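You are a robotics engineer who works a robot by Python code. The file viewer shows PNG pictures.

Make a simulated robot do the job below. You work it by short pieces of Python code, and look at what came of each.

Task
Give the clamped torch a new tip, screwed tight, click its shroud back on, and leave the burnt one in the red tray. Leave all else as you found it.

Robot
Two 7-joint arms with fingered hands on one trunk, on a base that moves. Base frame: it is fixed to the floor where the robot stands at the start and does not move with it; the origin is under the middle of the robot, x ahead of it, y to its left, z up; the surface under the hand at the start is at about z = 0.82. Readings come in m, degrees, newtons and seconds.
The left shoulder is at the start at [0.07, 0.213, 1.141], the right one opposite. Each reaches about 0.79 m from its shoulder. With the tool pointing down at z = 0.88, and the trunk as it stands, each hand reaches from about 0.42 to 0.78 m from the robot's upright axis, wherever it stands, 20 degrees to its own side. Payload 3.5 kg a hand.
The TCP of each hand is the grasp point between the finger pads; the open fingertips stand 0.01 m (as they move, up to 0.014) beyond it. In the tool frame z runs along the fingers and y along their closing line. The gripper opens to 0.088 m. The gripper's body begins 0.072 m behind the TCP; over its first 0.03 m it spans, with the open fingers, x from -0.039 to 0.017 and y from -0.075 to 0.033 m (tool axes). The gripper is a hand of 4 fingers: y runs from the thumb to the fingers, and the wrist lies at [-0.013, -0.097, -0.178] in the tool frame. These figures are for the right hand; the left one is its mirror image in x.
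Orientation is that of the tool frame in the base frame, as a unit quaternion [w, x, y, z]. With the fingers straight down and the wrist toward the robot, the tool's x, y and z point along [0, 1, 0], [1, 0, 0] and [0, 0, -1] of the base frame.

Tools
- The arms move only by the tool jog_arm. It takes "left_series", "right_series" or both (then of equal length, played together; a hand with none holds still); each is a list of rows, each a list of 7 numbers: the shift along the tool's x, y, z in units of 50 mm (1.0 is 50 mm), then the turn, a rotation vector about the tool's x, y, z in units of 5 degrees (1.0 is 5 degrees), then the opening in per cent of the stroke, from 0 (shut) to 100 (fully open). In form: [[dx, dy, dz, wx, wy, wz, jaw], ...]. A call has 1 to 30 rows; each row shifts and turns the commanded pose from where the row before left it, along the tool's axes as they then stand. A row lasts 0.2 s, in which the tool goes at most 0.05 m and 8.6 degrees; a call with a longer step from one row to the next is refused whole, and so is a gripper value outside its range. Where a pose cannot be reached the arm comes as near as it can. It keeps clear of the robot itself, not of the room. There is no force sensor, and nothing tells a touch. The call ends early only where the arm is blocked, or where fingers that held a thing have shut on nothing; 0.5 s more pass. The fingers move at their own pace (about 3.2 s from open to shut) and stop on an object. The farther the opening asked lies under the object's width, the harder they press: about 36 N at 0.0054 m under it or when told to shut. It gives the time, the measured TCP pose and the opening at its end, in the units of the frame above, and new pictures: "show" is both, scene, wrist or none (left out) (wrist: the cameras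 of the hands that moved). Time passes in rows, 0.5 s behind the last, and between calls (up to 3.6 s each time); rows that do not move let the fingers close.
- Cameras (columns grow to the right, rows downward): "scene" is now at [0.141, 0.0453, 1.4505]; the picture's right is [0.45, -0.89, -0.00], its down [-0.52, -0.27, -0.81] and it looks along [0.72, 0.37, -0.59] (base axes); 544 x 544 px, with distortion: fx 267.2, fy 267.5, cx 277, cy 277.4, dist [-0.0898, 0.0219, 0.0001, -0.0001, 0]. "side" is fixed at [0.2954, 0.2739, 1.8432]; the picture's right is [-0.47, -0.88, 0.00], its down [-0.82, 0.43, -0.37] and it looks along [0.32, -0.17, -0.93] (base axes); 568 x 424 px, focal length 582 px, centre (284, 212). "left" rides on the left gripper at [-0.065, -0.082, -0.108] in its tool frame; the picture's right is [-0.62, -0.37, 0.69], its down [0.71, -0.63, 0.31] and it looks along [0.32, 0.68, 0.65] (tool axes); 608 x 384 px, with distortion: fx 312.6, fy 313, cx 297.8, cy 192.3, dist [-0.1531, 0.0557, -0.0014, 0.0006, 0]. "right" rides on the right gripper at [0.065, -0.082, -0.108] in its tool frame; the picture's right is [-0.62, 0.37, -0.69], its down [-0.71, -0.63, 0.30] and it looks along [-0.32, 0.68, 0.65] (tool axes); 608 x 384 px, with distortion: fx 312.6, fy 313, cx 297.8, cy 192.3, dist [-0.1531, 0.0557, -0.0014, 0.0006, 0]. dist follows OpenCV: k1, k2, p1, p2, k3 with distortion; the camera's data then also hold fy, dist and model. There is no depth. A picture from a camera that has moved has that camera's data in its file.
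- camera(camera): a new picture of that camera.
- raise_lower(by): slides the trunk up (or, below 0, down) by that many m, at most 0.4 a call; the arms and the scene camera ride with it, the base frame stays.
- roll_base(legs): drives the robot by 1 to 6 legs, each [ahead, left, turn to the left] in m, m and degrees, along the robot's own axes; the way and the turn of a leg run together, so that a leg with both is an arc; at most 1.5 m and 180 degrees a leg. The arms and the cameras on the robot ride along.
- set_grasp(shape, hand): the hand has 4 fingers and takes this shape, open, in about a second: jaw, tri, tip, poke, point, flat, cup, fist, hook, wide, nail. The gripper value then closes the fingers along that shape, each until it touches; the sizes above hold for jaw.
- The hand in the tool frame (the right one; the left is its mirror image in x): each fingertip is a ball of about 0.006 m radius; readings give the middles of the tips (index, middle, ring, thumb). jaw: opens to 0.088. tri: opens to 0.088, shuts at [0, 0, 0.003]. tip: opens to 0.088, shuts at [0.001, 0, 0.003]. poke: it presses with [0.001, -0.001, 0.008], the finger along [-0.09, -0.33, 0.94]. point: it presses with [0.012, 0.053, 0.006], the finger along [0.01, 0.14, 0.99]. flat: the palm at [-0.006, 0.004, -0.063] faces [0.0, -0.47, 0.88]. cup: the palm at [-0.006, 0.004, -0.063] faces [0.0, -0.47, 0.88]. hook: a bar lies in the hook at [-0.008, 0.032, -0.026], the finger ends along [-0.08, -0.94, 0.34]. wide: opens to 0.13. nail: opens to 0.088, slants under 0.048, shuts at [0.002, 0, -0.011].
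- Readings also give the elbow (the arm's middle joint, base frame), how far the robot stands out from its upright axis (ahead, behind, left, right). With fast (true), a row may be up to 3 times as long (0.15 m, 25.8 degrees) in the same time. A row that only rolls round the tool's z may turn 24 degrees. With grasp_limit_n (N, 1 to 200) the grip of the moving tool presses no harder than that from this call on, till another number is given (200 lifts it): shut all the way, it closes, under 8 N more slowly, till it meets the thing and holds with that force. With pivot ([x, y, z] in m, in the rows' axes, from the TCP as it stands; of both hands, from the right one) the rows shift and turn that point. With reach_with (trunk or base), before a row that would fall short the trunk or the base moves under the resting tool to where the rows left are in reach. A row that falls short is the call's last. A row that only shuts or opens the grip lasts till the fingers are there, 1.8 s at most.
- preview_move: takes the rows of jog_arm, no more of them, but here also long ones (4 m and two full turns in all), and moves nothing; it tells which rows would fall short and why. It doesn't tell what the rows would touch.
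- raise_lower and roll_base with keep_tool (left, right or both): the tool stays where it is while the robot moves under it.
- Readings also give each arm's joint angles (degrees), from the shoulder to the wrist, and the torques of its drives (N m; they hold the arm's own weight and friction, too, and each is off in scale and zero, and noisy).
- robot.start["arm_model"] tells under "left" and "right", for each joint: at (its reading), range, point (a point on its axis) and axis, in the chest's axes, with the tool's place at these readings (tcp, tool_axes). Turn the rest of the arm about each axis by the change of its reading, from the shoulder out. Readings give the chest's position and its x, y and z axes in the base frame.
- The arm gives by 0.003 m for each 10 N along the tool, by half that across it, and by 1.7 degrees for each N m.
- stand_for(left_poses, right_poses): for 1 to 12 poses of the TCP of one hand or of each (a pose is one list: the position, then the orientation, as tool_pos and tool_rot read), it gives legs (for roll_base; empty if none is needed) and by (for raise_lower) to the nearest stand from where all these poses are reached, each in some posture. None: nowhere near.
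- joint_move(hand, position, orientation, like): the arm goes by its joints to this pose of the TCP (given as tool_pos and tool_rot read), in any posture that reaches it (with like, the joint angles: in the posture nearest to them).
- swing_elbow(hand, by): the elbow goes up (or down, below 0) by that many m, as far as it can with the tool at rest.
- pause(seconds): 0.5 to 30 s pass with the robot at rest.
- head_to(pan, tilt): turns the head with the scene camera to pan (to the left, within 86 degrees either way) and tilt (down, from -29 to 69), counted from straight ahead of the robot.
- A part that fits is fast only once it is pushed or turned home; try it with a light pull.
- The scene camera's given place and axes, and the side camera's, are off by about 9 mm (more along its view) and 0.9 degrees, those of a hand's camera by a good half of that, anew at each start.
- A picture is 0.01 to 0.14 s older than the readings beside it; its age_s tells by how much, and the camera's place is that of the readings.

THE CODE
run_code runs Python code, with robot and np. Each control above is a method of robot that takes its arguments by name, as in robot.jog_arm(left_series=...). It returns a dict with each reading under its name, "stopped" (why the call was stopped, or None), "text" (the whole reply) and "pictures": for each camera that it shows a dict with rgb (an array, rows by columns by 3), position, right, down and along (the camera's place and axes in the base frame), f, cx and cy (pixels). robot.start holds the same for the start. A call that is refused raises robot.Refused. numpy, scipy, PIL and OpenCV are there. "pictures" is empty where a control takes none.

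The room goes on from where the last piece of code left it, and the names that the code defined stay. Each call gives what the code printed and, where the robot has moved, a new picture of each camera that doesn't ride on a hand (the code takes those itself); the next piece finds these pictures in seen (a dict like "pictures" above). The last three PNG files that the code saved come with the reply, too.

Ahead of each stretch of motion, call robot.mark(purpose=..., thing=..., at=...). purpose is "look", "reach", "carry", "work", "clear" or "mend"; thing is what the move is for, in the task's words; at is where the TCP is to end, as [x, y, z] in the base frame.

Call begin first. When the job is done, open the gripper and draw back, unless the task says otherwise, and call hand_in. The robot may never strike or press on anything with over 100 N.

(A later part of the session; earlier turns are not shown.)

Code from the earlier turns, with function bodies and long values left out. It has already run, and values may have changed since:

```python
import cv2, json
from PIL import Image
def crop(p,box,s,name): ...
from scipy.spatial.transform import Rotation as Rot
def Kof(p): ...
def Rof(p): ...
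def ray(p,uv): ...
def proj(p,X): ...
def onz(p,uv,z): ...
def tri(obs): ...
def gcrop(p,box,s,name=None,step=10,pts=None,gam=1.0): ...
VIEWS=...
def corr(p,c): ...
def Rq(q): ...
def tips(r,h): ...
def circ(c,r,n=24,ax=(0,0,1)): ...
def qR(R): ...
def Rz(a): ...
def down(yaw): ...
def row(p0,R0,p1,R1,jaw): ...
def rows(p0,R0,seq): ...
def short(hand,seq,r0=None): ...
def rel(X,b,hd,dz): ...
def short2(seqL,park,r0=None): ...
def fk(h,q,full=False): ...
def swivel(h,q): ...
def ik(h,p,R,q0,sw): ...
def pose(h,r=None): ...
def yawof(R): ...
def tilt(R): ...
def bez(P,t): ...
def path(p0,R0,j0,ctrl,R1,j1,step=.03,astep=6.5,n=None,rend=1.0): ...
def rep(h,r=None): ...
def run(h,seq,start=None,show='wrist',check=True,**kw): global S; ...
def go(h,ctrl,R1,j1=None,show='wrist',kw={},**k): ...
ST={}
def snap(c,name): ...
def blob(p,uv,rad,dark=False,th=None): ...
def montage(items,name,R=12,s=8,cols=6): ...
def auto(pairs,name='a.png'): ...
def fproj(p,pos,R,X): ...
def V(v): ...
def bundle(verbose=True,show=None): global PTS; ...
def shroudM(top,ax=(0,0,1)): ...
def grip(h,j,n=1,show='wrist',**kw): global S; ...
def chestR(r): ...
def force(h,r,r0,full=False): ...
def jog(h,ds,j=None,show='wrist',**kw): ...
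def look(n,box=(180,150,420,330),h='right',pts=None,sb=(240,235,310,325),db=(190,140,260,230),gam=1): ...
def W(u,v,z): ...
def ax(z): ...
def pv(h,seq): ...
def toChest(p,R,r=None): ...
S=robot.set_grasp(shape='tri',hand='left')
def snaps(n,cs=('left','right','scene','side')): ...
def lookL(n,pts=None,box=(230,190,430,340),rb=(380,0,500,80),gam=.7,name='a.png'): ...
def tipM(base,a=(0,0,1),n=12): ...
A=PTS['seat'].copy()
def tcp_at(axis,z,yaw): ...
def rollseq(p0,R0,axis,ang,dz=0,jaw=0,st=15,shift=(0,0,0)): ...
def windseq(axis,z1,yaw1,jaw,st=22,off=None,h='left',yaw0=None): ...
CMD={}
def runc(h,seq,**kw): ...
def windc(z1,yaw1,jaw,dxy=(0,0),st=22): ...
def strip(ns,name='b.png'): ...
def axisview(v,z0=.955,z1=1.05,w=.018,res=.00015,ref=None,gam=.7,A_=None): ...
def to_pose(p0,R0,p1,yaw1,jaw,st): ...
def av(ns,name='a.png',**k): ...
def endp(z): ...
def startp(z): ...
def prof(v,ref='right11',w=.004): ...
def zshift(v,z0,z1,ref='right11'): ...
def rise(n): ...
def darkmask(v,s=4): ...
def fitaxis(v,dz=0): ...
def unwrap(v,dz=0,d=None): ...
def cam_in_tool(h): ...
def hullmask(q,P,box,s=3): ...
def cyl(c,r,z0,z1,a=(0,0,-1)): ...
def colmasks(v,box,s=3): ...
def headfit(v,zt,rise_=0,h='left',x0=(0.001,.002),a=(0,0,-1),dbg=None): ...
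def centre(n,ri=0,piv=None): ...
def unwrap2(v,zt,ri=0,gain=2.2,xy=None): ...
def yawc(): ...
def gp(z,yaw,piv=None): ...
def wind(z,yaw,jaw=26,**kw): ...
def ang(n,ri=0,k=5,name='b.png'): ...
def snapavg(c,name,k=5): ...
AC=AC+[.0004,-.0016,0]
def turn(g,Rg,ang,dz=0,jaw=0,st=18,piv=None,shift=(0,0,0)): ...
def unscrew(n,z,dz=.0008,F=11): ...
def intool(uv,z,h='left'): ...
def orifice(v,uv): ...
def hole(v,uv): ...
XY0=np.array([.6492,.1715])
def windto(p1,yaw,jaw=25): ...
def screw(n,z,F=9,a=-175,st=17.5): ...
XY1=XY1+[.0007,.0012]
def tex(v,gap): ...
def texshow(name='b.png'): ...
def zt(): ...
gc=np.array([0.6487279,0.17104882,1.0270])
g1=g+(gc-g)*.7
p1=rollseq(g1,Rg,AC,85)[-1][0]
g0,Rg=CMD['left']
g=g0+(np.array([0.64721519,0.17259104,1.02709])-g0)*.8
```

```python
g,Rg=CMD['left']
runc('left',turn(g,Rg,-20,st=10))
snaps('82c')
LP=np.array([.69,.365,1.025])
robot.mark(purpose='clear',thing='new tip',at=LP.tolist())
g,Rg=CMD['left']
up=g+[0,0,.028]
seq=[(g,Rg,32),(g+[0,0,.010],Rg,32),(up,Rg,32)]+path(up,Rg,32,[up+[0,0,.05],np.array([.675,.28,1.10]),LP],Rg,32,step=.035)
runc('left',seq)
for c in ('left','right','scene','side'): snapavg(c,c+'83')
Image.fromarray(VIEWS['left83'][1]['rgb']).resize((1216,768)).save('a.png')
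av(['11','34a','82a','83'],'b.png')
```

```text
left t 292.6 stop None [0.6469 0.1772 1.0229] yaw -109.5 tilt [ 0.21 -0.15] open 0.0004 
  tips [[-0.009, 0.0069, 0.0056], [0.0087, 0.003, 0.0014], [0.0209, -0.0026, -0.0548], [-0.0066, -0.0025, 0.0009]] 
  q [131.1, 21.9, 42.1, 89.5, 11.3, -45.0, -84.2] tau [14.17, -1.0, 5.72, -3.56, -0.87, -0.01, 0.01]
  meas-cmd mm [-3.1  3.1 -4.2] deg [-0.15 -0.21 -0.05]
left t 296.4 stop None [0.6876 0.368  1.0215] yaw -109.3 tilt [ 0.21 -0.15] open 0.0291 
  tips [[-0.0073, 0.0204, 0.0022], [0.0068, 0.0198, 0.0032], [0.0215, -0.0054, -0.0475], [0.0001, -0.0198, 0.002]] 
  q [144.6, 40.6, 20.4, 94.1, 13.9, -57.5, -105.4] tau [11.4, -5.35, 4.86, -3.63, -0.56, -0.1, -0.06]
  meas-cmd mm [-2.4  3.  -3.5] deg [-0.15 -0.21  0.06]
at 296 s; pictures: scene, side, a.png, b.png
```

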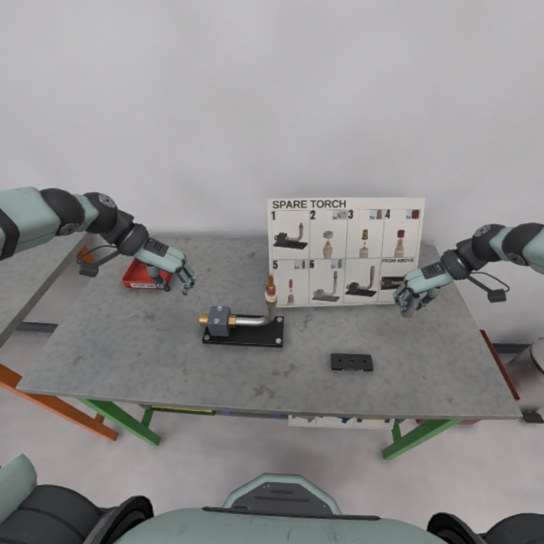

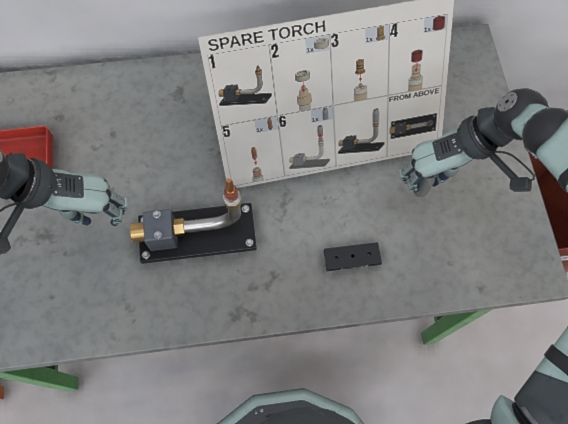

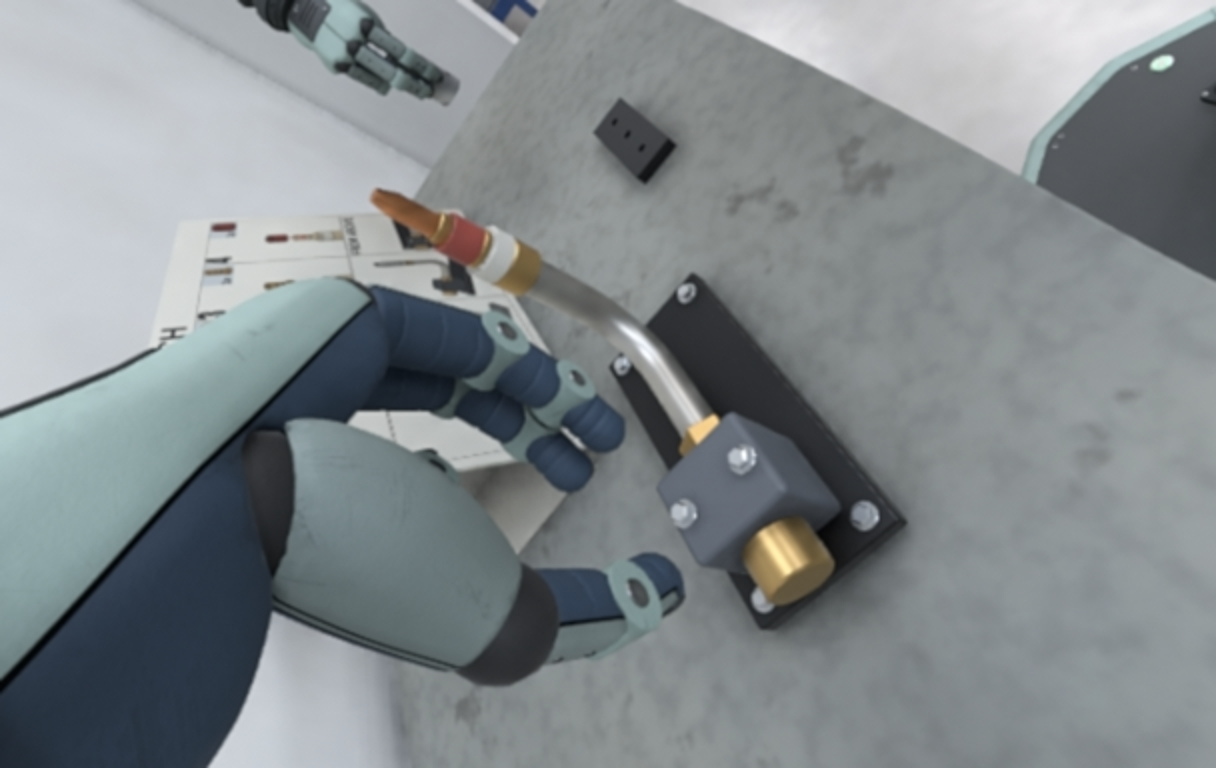

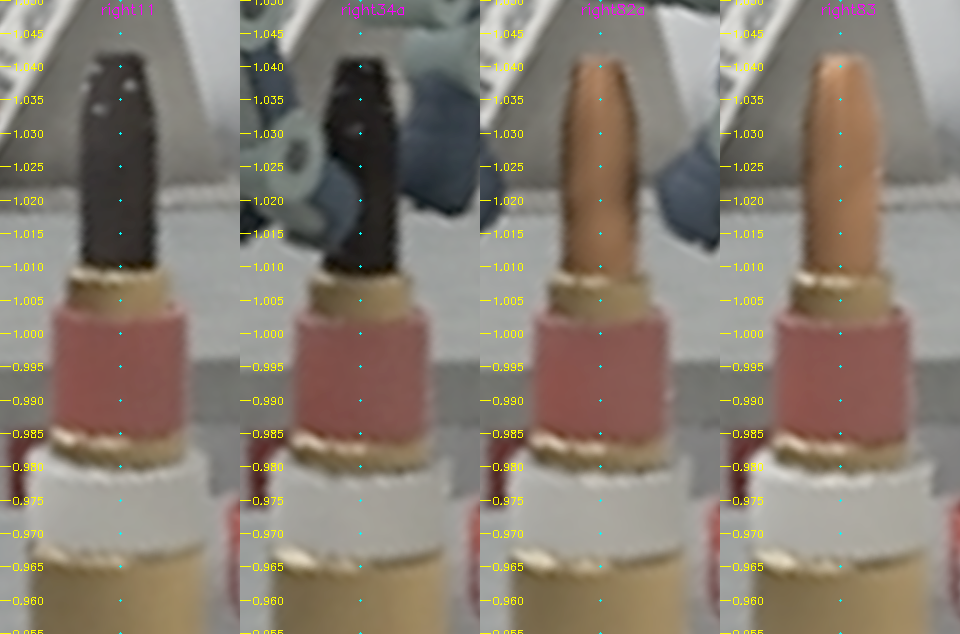

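```python
def prof(v,z0,z1,xw=.0015,xc=0):
    q=V('right11');d=A-q['position'];e=np.array([d[1],-d[0],0]);e/=np.linalg.norm(e)
    zz=np.arange(z0,z1,.0001);xx=np.linspace(-xw,xw,9)+xc
    X=np.array([A[0],A[1],0])+zz[:,None,None]*np.array([0,0,1])+xx[None,:,None]*e
    uv=fproj(q,q['position'],Rof(q),X).astype(np.float32)
    im=cv2.remap(VIEWS[v][1]['rgb'].astype(np.float32),uv[...,0],uv[...,1],cv2.INTER_LINEAR).mean(1)
    return zz,im
def edge(v,z0,z1,g=1,**k):
    zz,im=prof(v,z0,z1,**k);im=(im/255)**g;a=im[:8].mean(0);b=im[-8:].mean(0);t=(im-b)@(a-b)/((a-b)@(a-b));return round(1e3*(z0+t.sum()*.0001),2)
for v in ('right11','right34a','right34r','right60a','right61a','right62a','right63a','right64a','right82a','right83'):
    print(v,[ (edge(v,1.0385,1.0455,g),edge(v,1.000,1.006,g,xw=.004),edge(v,.976,.9818,g,xw=.003,xc=.002)) for g in (1,2.2)])
sel=['left13','left34a','left82a','left64a']
ims=[gcrop(VIEWS[v][1],(250,200,390,300),5,step=20,gam=.6) for v in sel]
for i,v in zip(ims,sel): cv2.putText(i,v,(500,50),0,.7,(255,0,255),2)
Image.fromarray(np.vstack([np.hstack(ims[i:i+2]) for i in range(0,4,2)])).save('a.png')
```

```text
right11 [(np.float32(1042.07), np.float32(1001.85), np.float32(979.71)), (np.float32(1042.17), np.float32(1001.9), np.float32(979.75))]
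right34a [(np.float32(1041.08), np.float32(1001.96), np.float32(978.43)), (np.float32(1041.26), np.float32(1002.2), np.float32(978.37))]
right34r [(np.float32(1041.09), np.float32(1001.99), np.float32(978.43)), (np.float32(1041.28), np.float32(1002.21), np.float32(978.38))]
right60a [(np.float32(1042.74), np.float32(1001.79), np.float32(978.49)), (np.float32(1042.53), np.float32(1001.88), np.float32(978.45))]
right61a [(np.float32(1042.54), np.float32(1001.9), np.float32(977.95)), (np.float32(1042.84), np.float32(1002.0), np.float32(977.83))]
right62a [(np.float32(1041.92), np.float32(1001.84), np.float32(978.26)), (np.float32(1041.93), np.float32(1001.95), np.float32(978.21))]
right63a [(np.float32(1041.33), np.float32(1001.97), np.float32(977.92)), (np.float32(1041.69), np.float32(1002.08), np.float32(977.82))]
right64a [(np.float32(1041.56), np.float32(1002.1), np.float32(978.95)), (np.float32(1041.82), np.float32(1002.19), np.float32(978.93))]
right82a [(np.float32(1041.43), np.float32(1001.8), np.float32(979.0)), (np.float32(1041.56), np.float32(1001.87), np.float32(979.03))]
right83 [(np.float32(1042.28), np.float32(1002.32), np.float32(979.39)), (np.float32(1042.34), np.float32(1002.66), np.float32(979.54))]
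at 296 s; pictures: a.png
```

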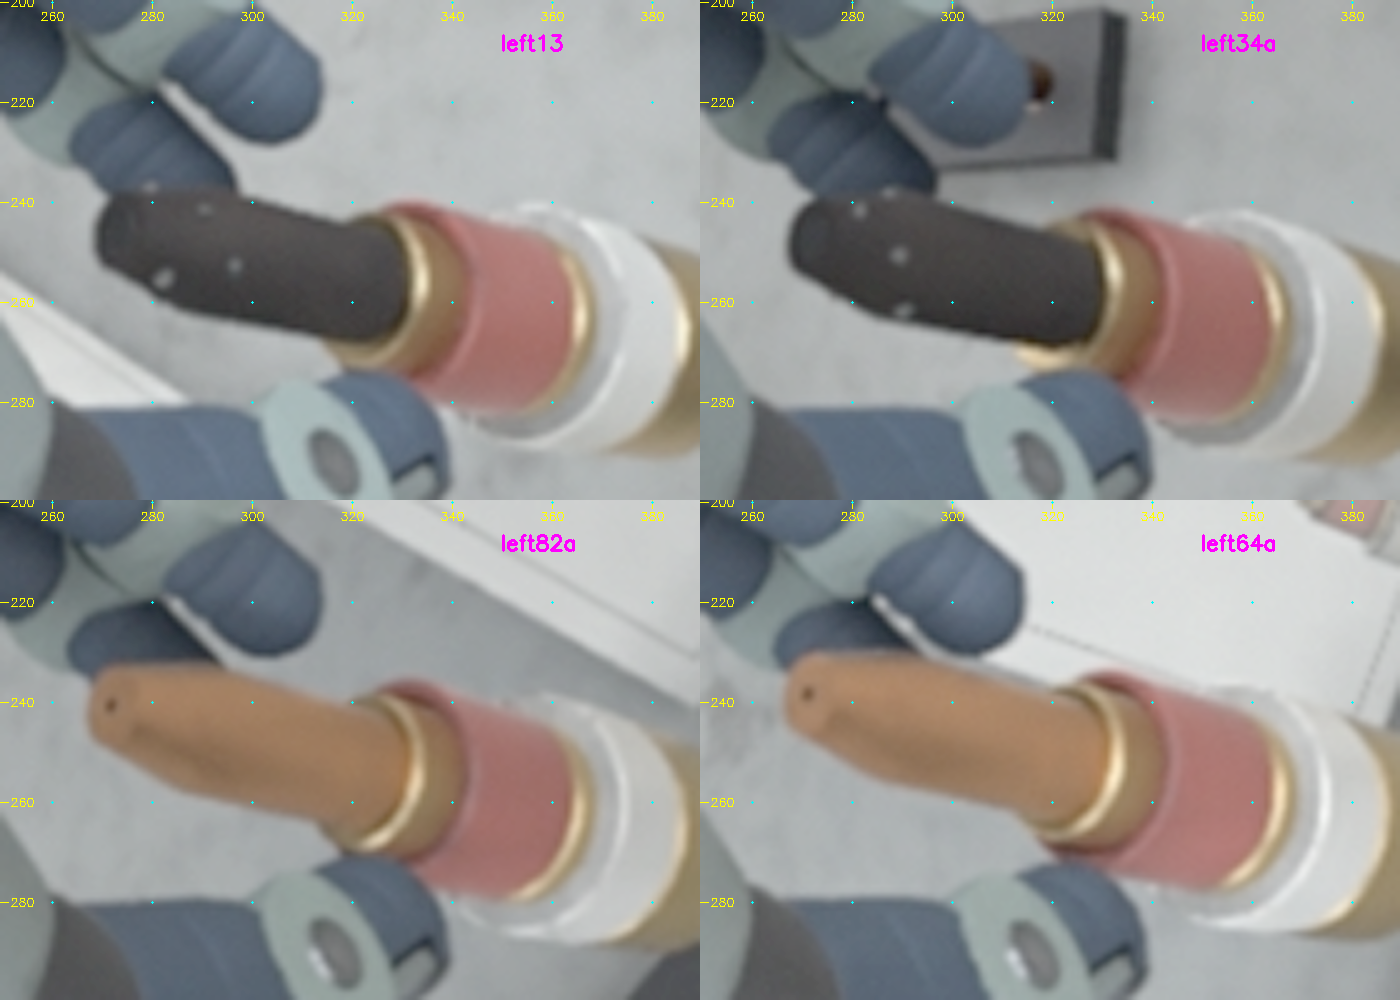

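```python
HOV=np.array([.6458,.1722,1.083])
robot.mark(purpose='carry',thing='shroud',at=[.6458,.1722,1.011])
p0,R0=pose('right');R0=down(yawof(R0))
seq=path(p0,R0,0,[W(.50,-.22,1.05),W(.51,-.12,1.125),HOV],down(35),0)
for p_,R_,j in seq: print(p_.round(3),round(np.linalg.norm(p_[:2]-A[:2]),3))
CMD['right']=pose('right')
runc('right',seq);SH=S
for c in ('left','right','scene','side'): snapavg(c,c+'84',3)
look('84',box=(150,180,400,340),gam=.8)
Image.fromarray(np.hstack([axisview('left84',z0=.96,z1=1.11,w=.04,res=.0002),axisview('right84',z0=.96,z1=1.11,w=.04,res=.0002),axisview('scene84',z0=.96,z1=1.11,w=.04,res=.0002)])).save('b.png')
```

```text
[ 0.53  -0.112  0.977] 0.308
[ 0.533 -0.103  0.991] 0.298
[ 0.538 -0.091  1.007] 0.286
[ 0.544 -0.077  1.024] 0.27
[ 0.551 -0.059  1.04 ] 0.251
[ 0.559 -0.039  1.056] 0.23
[ 0.569 -0.017  1.069] 0.206
[0.579 0.007 1.08 ] 0.18
[0.59  0.032 1.088] 0.153
[0.6   0.057 1.093] 0.125
[0.61  0.081 1.095] 0.099
[0.619 0.105 1.095] 0.074
[0.628 0.126 1.093] 0.051
[0.635 0.144 1.089] 0.031
[0.641 0.16  1.086] 0.014
[0.646 0.172 1.083] 0.002
right t 300.1 stop None [0.6462 0.1744 1.0848] yaw 35.3 tilt [0.11 0.46] open 0.0198 
  tips [[0.0069, 0.0149, 0.0027], [-0.0068, 0.0161, 0.0027], [-0.0209, -0.0031, -0.0545], [-0.0005, -0.017, 0.0014]] 
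  q [139.0, 11.6, 52.3, 92.9, 23.3, -25.4, -45.2] tau [14.39, 5.31, 5.16, -4.57, -0.66, 0.46, 0.04]
  meas-cmd mm [0.4 2.2 1.8] deg [ 0.46 -0.11  0.33]
at 300 s; pictures: scene, side, a.png, c.png, b.png
```

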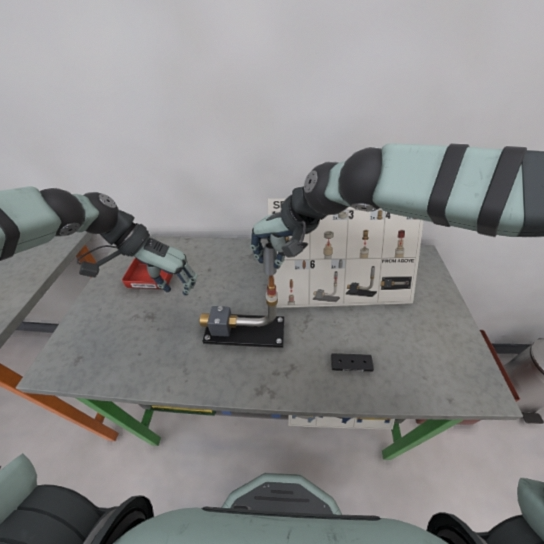

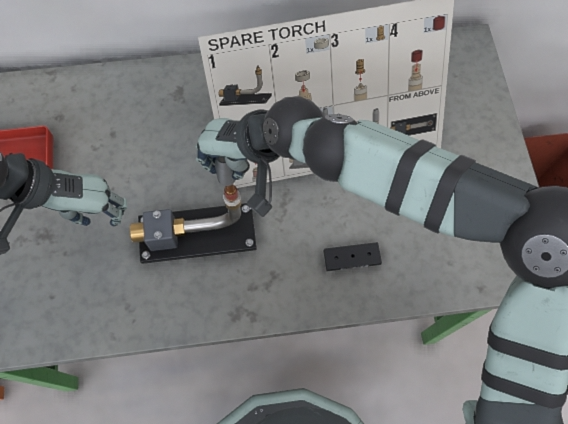

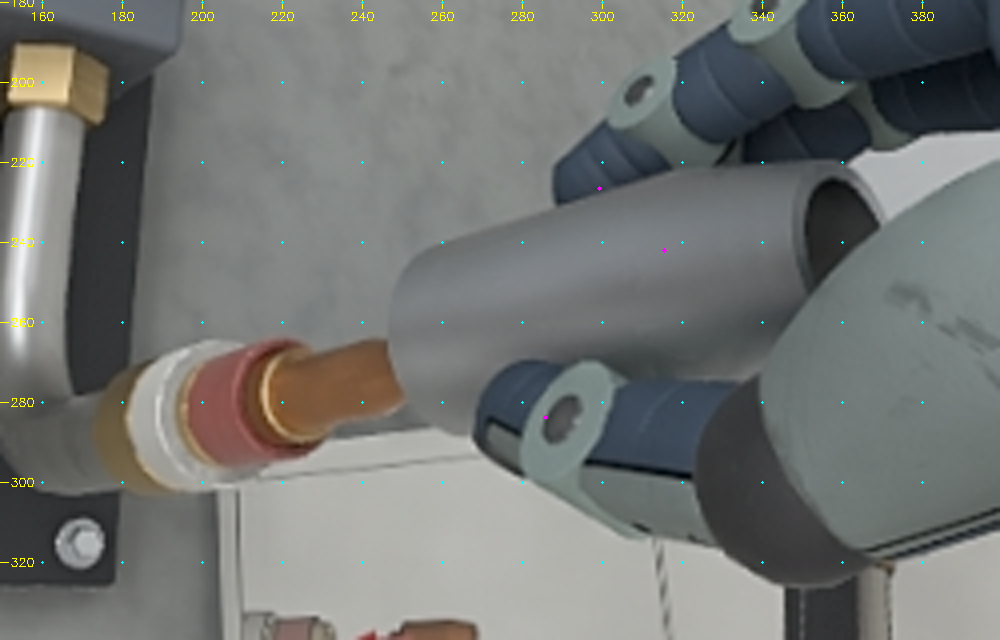

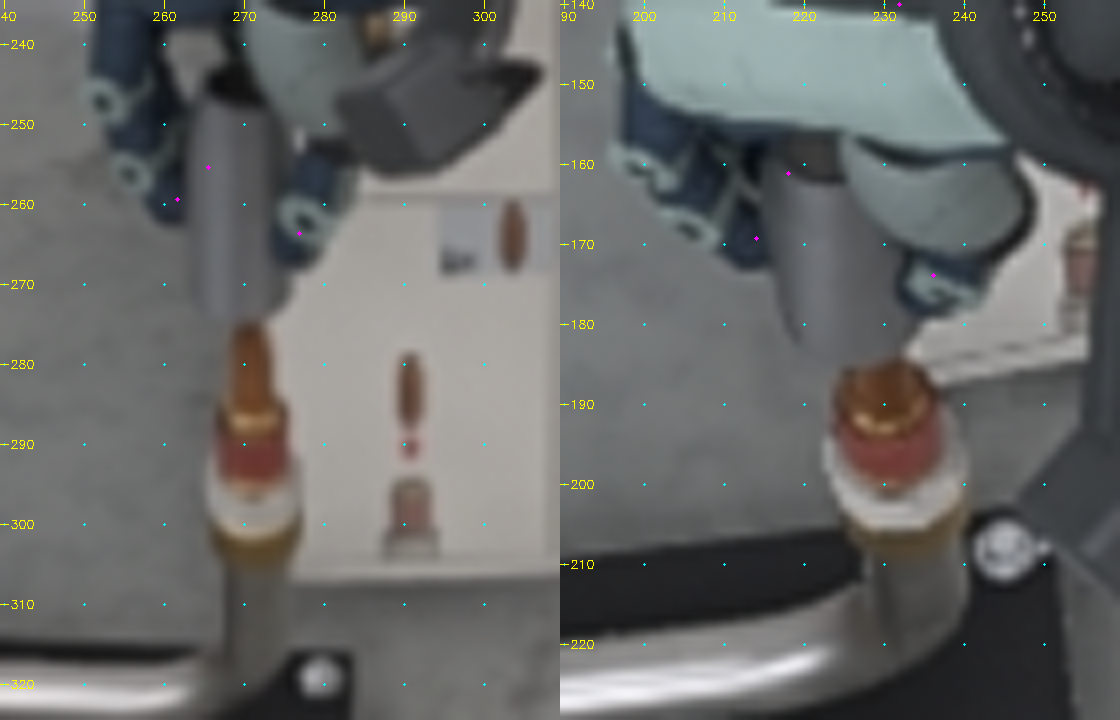

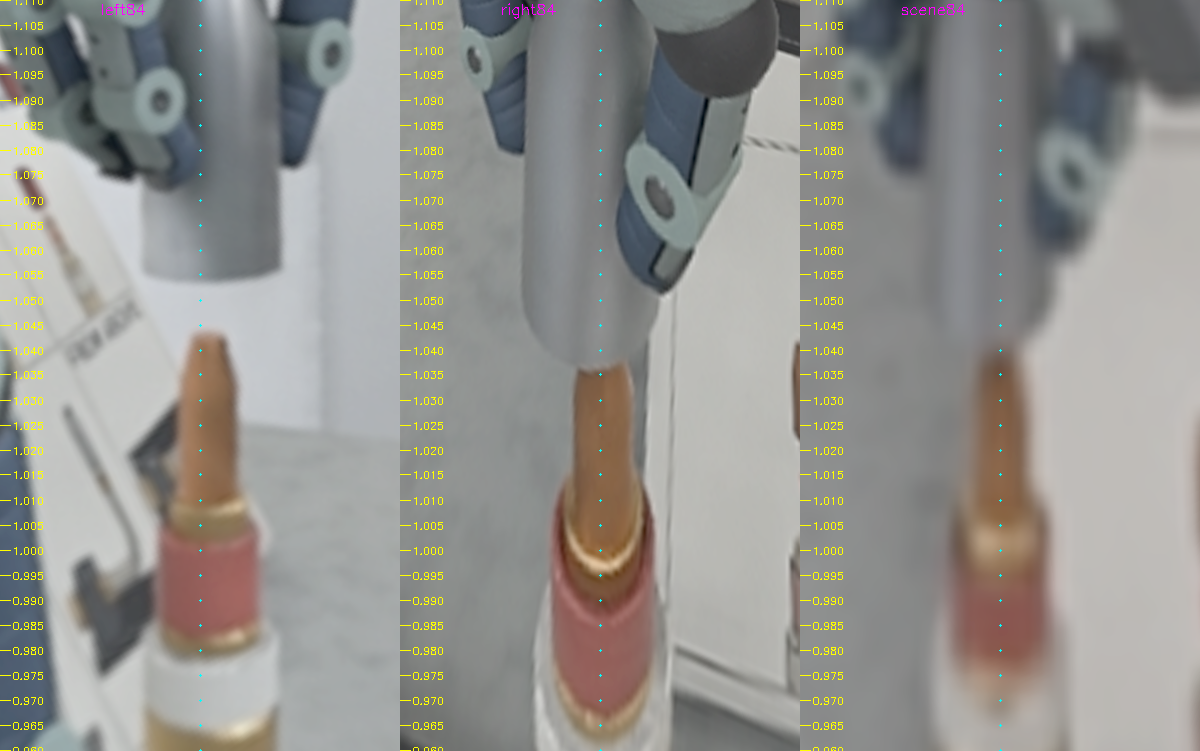

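```python
g,Rg=CMD['right']
R1=Rot.from_rotvec(np.radians([-1.0,-.4,0])).as_matrix()@Rg
g1=g+[.0004,-.0015,0]
seq=[(g+(g1-g)*.6+[0,0,-.004],R1,0)]+[(g1+[0,0,-d],R1,0) for d in (.010,.018,.026,.034,.040,.045)]
runc('right',seq);SH2=S
def lookS(n,z0=.96,z1=1.07):
    for c in ('left','right','scene','side'): snapavg(c,c+n,3)
    Image.fromarray(np.hstack([axisview('left'+n,ref='left84',z0=z0,z1=z1,w=.025,res=.00012),axisview('right'+n,z0=z0,z1=z1,w=.025,res=.00012),axisview('scene'+n,ref='scene84',z0=z0,z1=z1,w=.025,res=.00012)])).save('b.png')
lookS('85');print(force('right',S,SH))
```

```text
right t 302.7 stop None [0.6457 0.1701 1.0388] yaw 35.5 tilt [ 0.66 -0.73] open 0.0198 
  tips [[0.0085, 0.0147, 0.0027], [-0.0068, 0.0161, 0.0027], [-0.0209, -0.0031, -0.0545], [-0.0005, -0.017, 0.0014]] 
  q [135.1, 11.8, 51.2, 96.6, 23.0, -18.0, -47.2] tau [15.04, 4.86, 5.41, -3.85, -0.66, 0.45, -0.05]
  meas-cmd mm [-0.5 -0.6  0.8] deg [ 0.27 -0.25  0.49]
[ 0.5  -0.26  0.25]
at 303 s; pictures: scene, side, b.png
```

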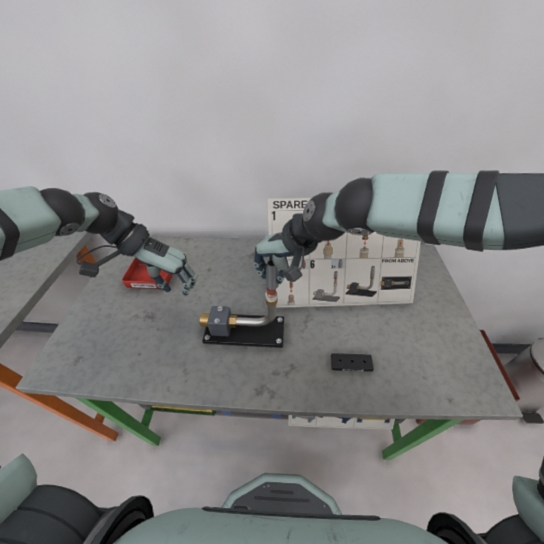

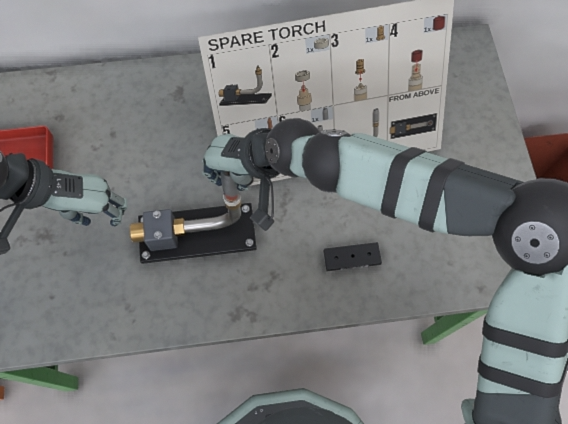

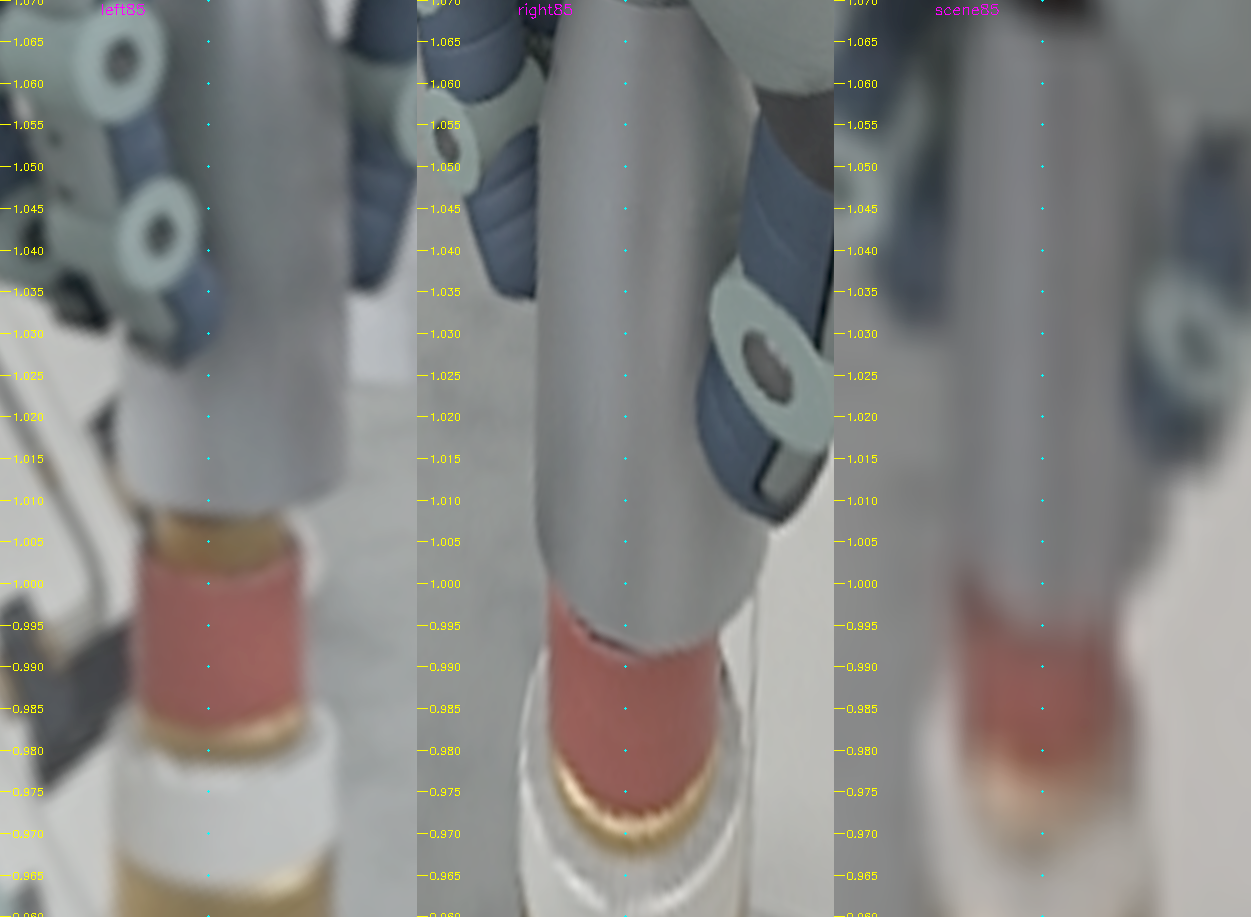

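```python
g,Rg=CMD['right']
seq=[(g+[.0006,.0012,-.002],Rg,0),(g+[.0011,.0021,-.0045],Rg,0)]
runc('right',seq);SH3=S
lookS('86');print(force('right',S,SH2))
```

```text
right t 303.4 stop None [0.6449 0.172  1.0346] yaw 35.5 tilt [ 0.66 -0.73] open 0.0198 
  tips [[0.0085, 0.0147, 0.0027], [-0.0068, 0.0161, 0.0027], [-0.0209, -0.0031, -0.0545], [-0.0005, -0.017, 0.0014]] 
  q [134.5, 11.4, 51.1, 96.5, 22.8, -17.5, -47.2] tau [14.68, 5.15, 5.58, -4.33, -0.66, 0.4, 0.0]
  meas-cmd mm [-2.4 -0.8  1.1] deg [ 0.27 -0.25  0.49]
[ 0.14  0.22 -0.66]
at 303 s; pictures: scene, side, b.png
```

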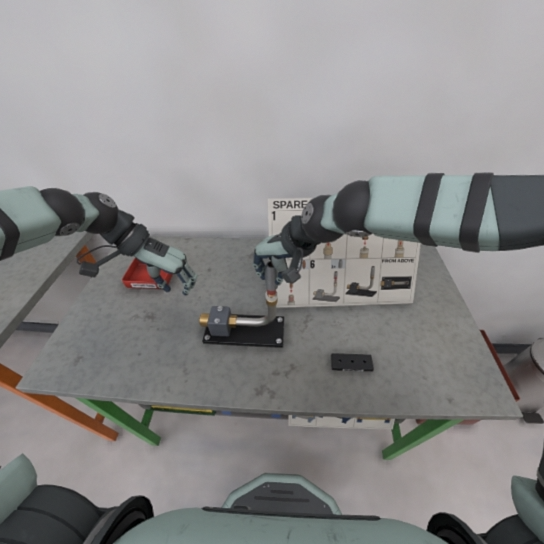

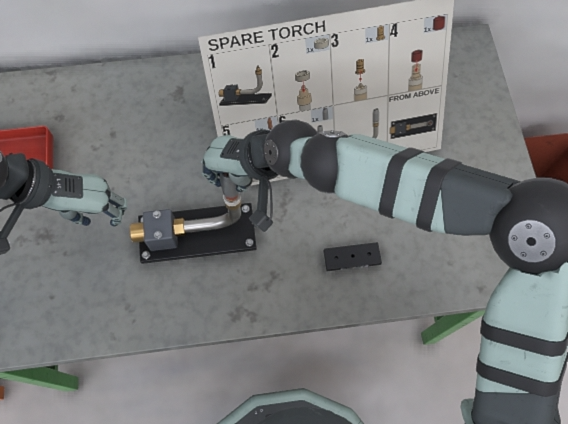

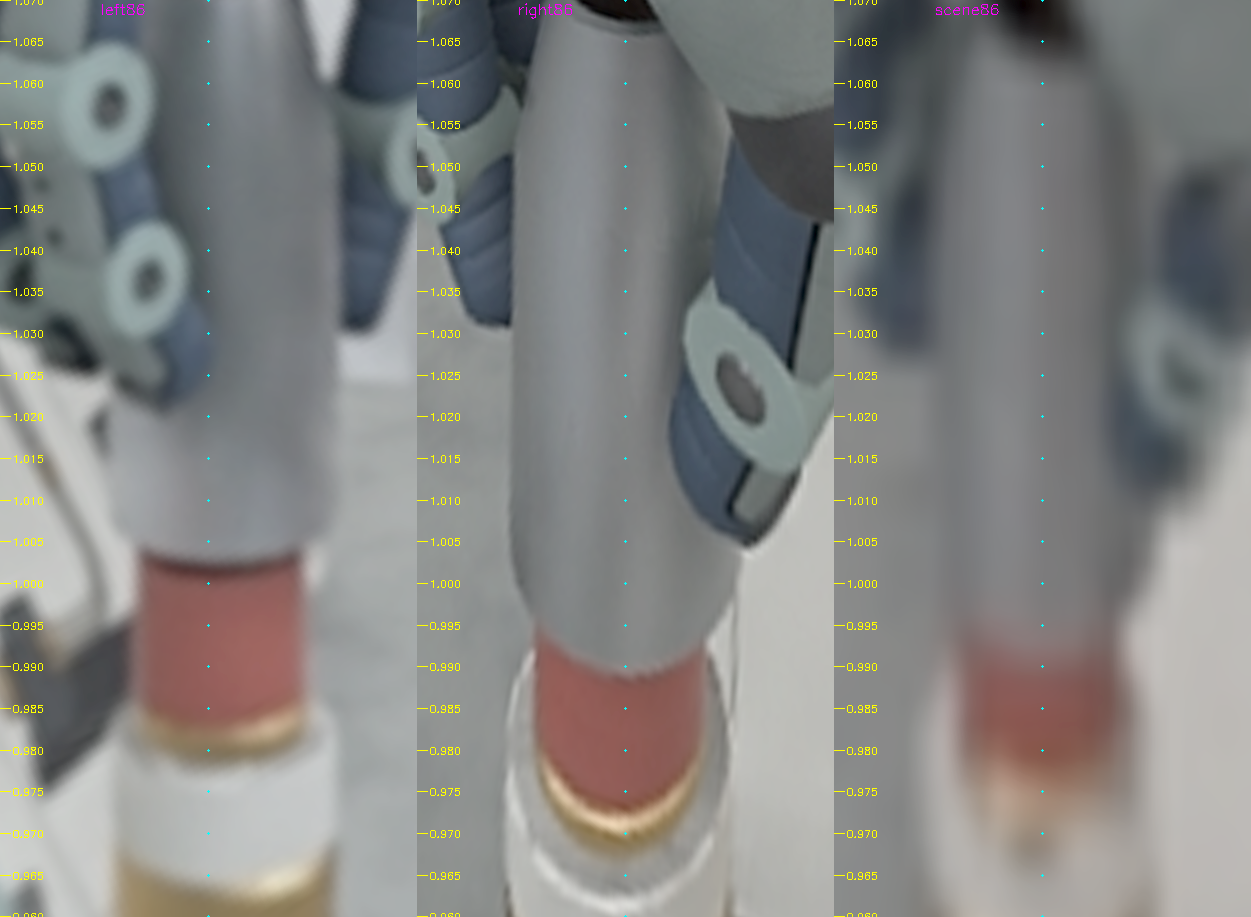

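```python
g,Rg=CMD['right']
seq=[(g+[0,.0006,-d],Rg,0) for d in (.001,.003,.006,.010,.014,.018,.021)]
runc('right',seq);SH4=S
lookS('87',z0=.95,z1=1.06);print(force('right',S,SH3))
```

```text
right t 305.1 stop None [0.6455 0.1726 1.0112] yaw 35.5 tilt [ 0.66 -0.73] open 0.0198 
  tips [[0.0085, 0.0147, 0.0027], [-0.0068, 0.0161, 0.0027], [-0.0209, -0.0031, -0.0545], [-0.0005, -0.017, 0.0014]] 
  q [132.3, 10.9, 50.1, 97.4, 21.6, -14.4, -47.5] tau [14.89, 4.03, 5.67, -3.69, -0.63, 0.45, 0.04]
  meas-cmd mm [-1.8 -0.8 -1.3] deg [ 0.27 -0.25  0.49]
[-0.35 -0.73  1.4 ]
at 305 s; pictures: scene, side, b.png
```

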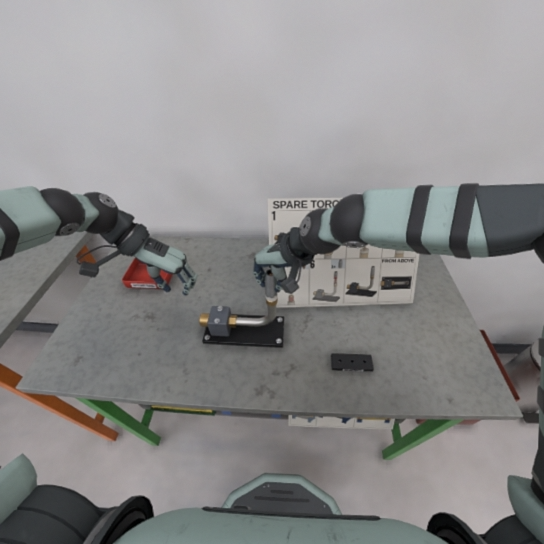

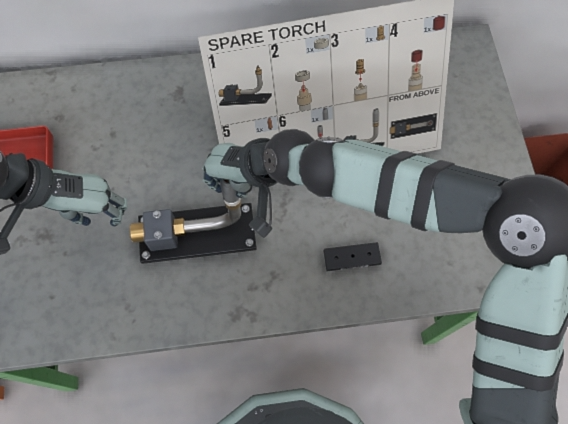

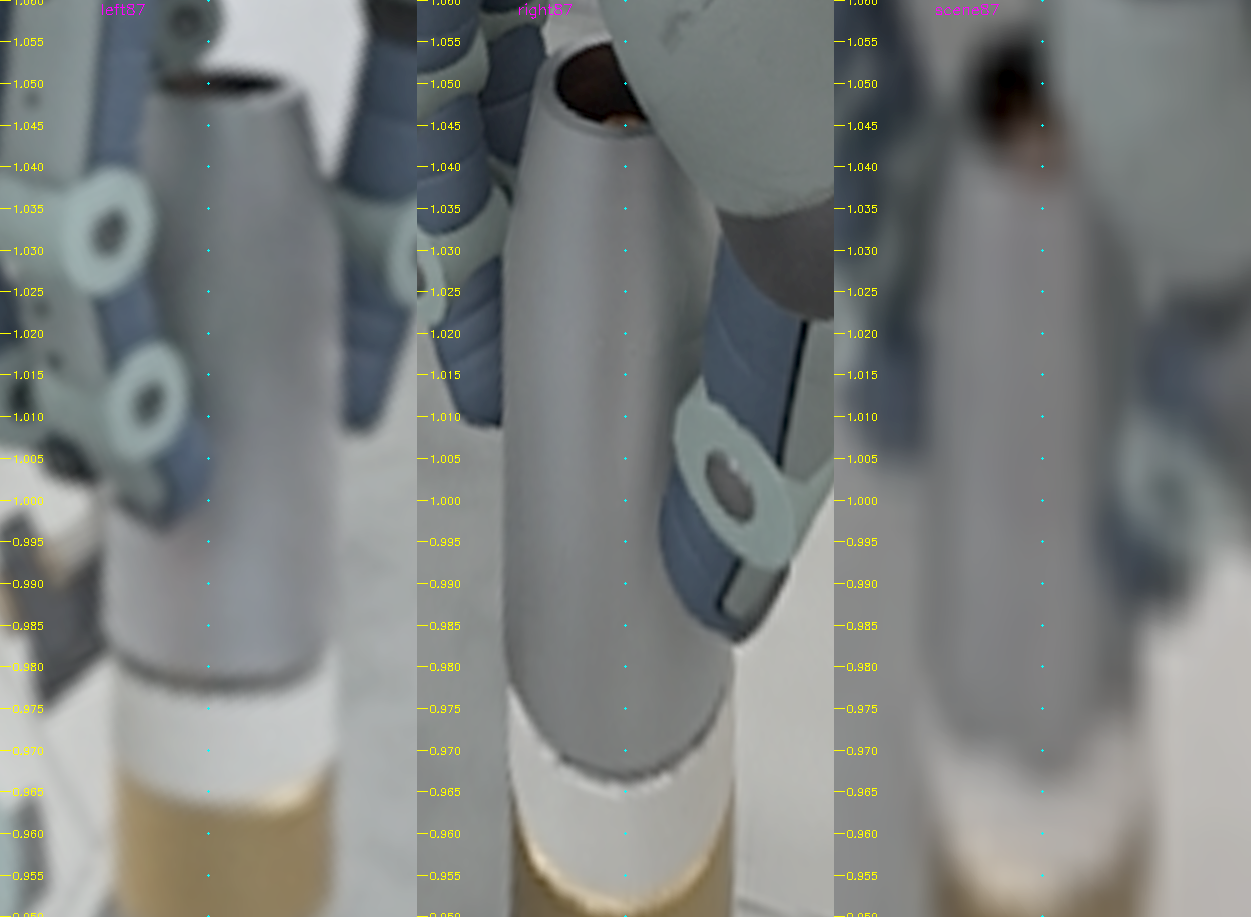

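```python
robot.mark(purpose='work',thing='shroud',at=[.6455,.1726,1.008])
g,Rg=CMD['right'];G4=g.copy()
seq=[(g+[-.0003,0,-d],Rg,0) for d in (.002,.004,.006,.007)]
runc('right',seq);SH5=S
lookS('88',z0=.95,z1=1.06);print(force('right',S,SH3),force('right',S,SH4))
Image.fromarray(np.hstack([axisview('right'+n,z0=.95,z1=1.06,w=.02,res=.00012) for n in ('3','4','6','8','88')])).save('a.png')
```

```text
right t 306.2 stop None [0.6467 0.1723 1.0091] yaw 35.5 tilt [ 0.86 -0.57] open 0.0203 
  tips [[0.0085, 0.0147, 0.0027], [-0.0068, 0.0161, 0.0027], [-0.0209, -0.0031, -0.0545], [-0.0005, -0.017, 0.0014]] 
  q [131.8, 10.9, 49.8, 97.6, 21.2, -13.6, -47.8] tau [12.67, 4.25, 3.48, -2.1, 0.01, 0.07, -0.03]
  meas-cmd mm [-0.3 -1.1  3.6] deg [ 0.42 -0.46  0.49]
[0.39 0.11 6.34] [0.74 0.84 4.95]
at 306 s; pictures: scene, side, b.png, a.png
```

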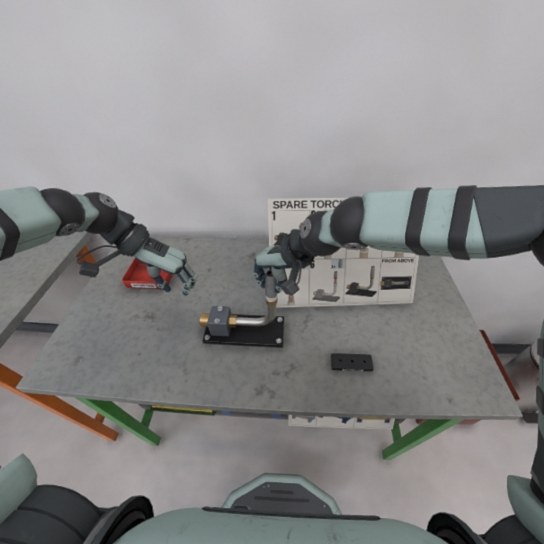

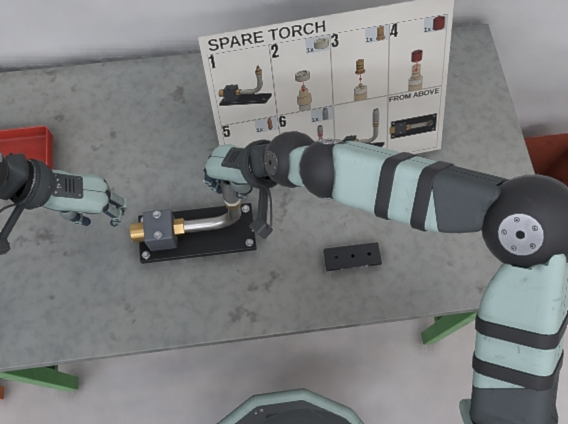

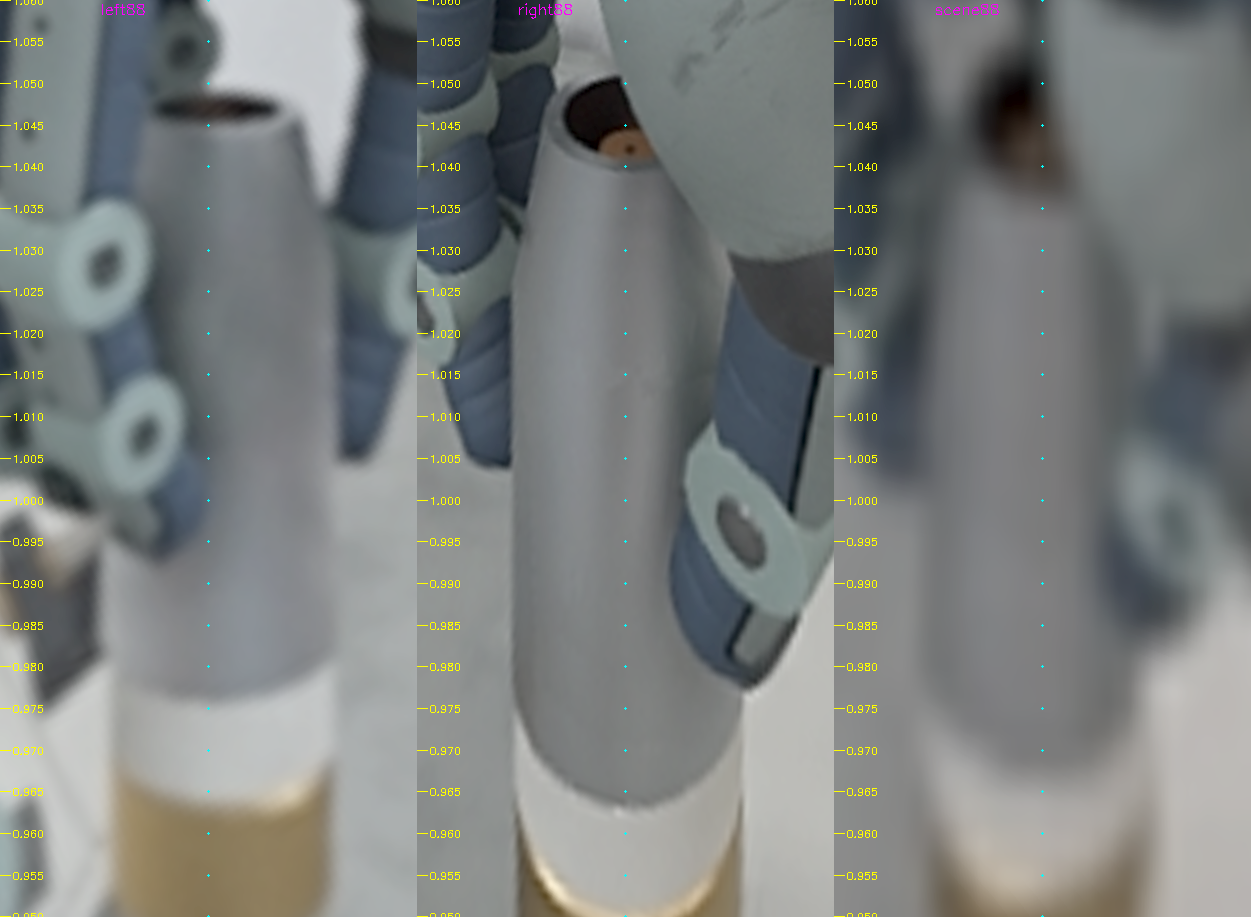

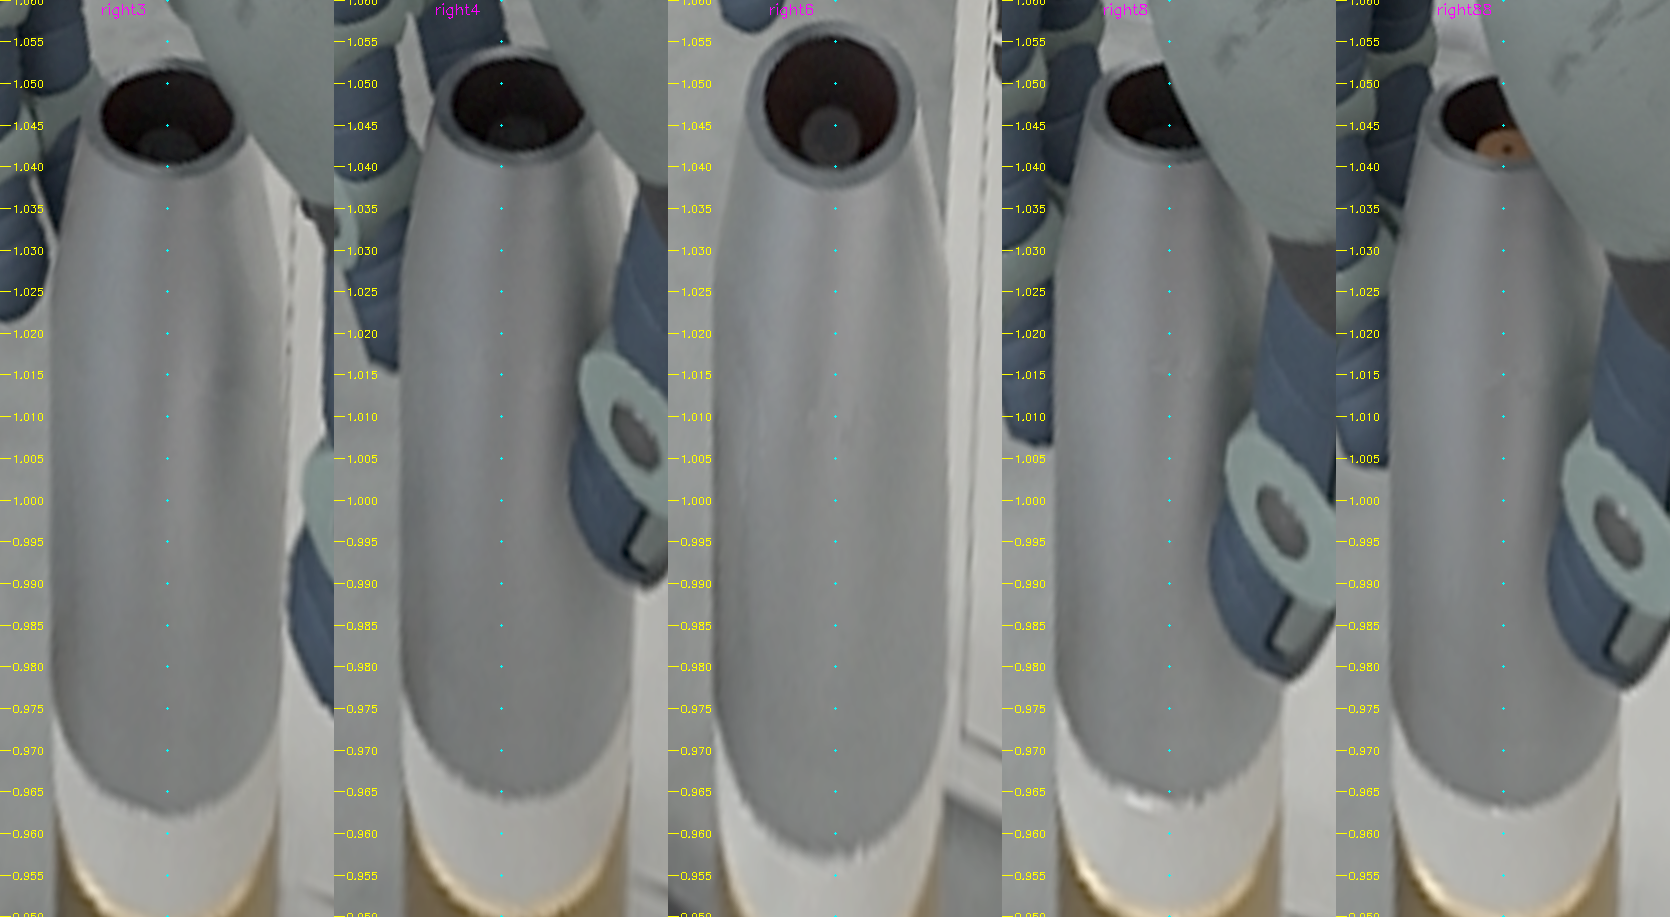

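```python
g,Rg=CMD['right']
seq=[(g+[-.0001*i,0,-.002*i],Rg,0) for i in (1,2,3,4)]
runc('right',seq);SH6=S
lookS('89',z0=.95,z1=1.06);print(force('right',S,SH3),force('right',S,SH4))
Image.fromarray(np.hstack([axisview('right'+n,z0=.95,z1=1.06,w=.02,res=.00012) for n in ('3','4','8','88','89')])).save('a.png')
```

```text
right t 307.3 stop None [0.6458 0.1722 1.0063] yaw 35.4 tilt [ 1.33 -0.43] open 0.0207 
  tips [[0.0085, 0.0147, 0.0027], [-0.0063, 0.0156, 0.0019], [-0.0209, -0.0031, -0.0545], [-0.0005, -0.017, 0.0014]] 
  q [131.5, 10.9, 49.6, 97.6, 20.8, -12.9, -47.9] tau [6.78, 0.47, 1.1, -0.14, 0.81, -0.62, -0.07]
  meas-cmd mm [-0.8 -1.2  8.8] deg [ 0.57 -0.92  0.39]
[-1.8  -2.11 18.95] [-1.44 -1.38 17.57]
at 307 s; pictures: scene, side, b.png, a.png
```

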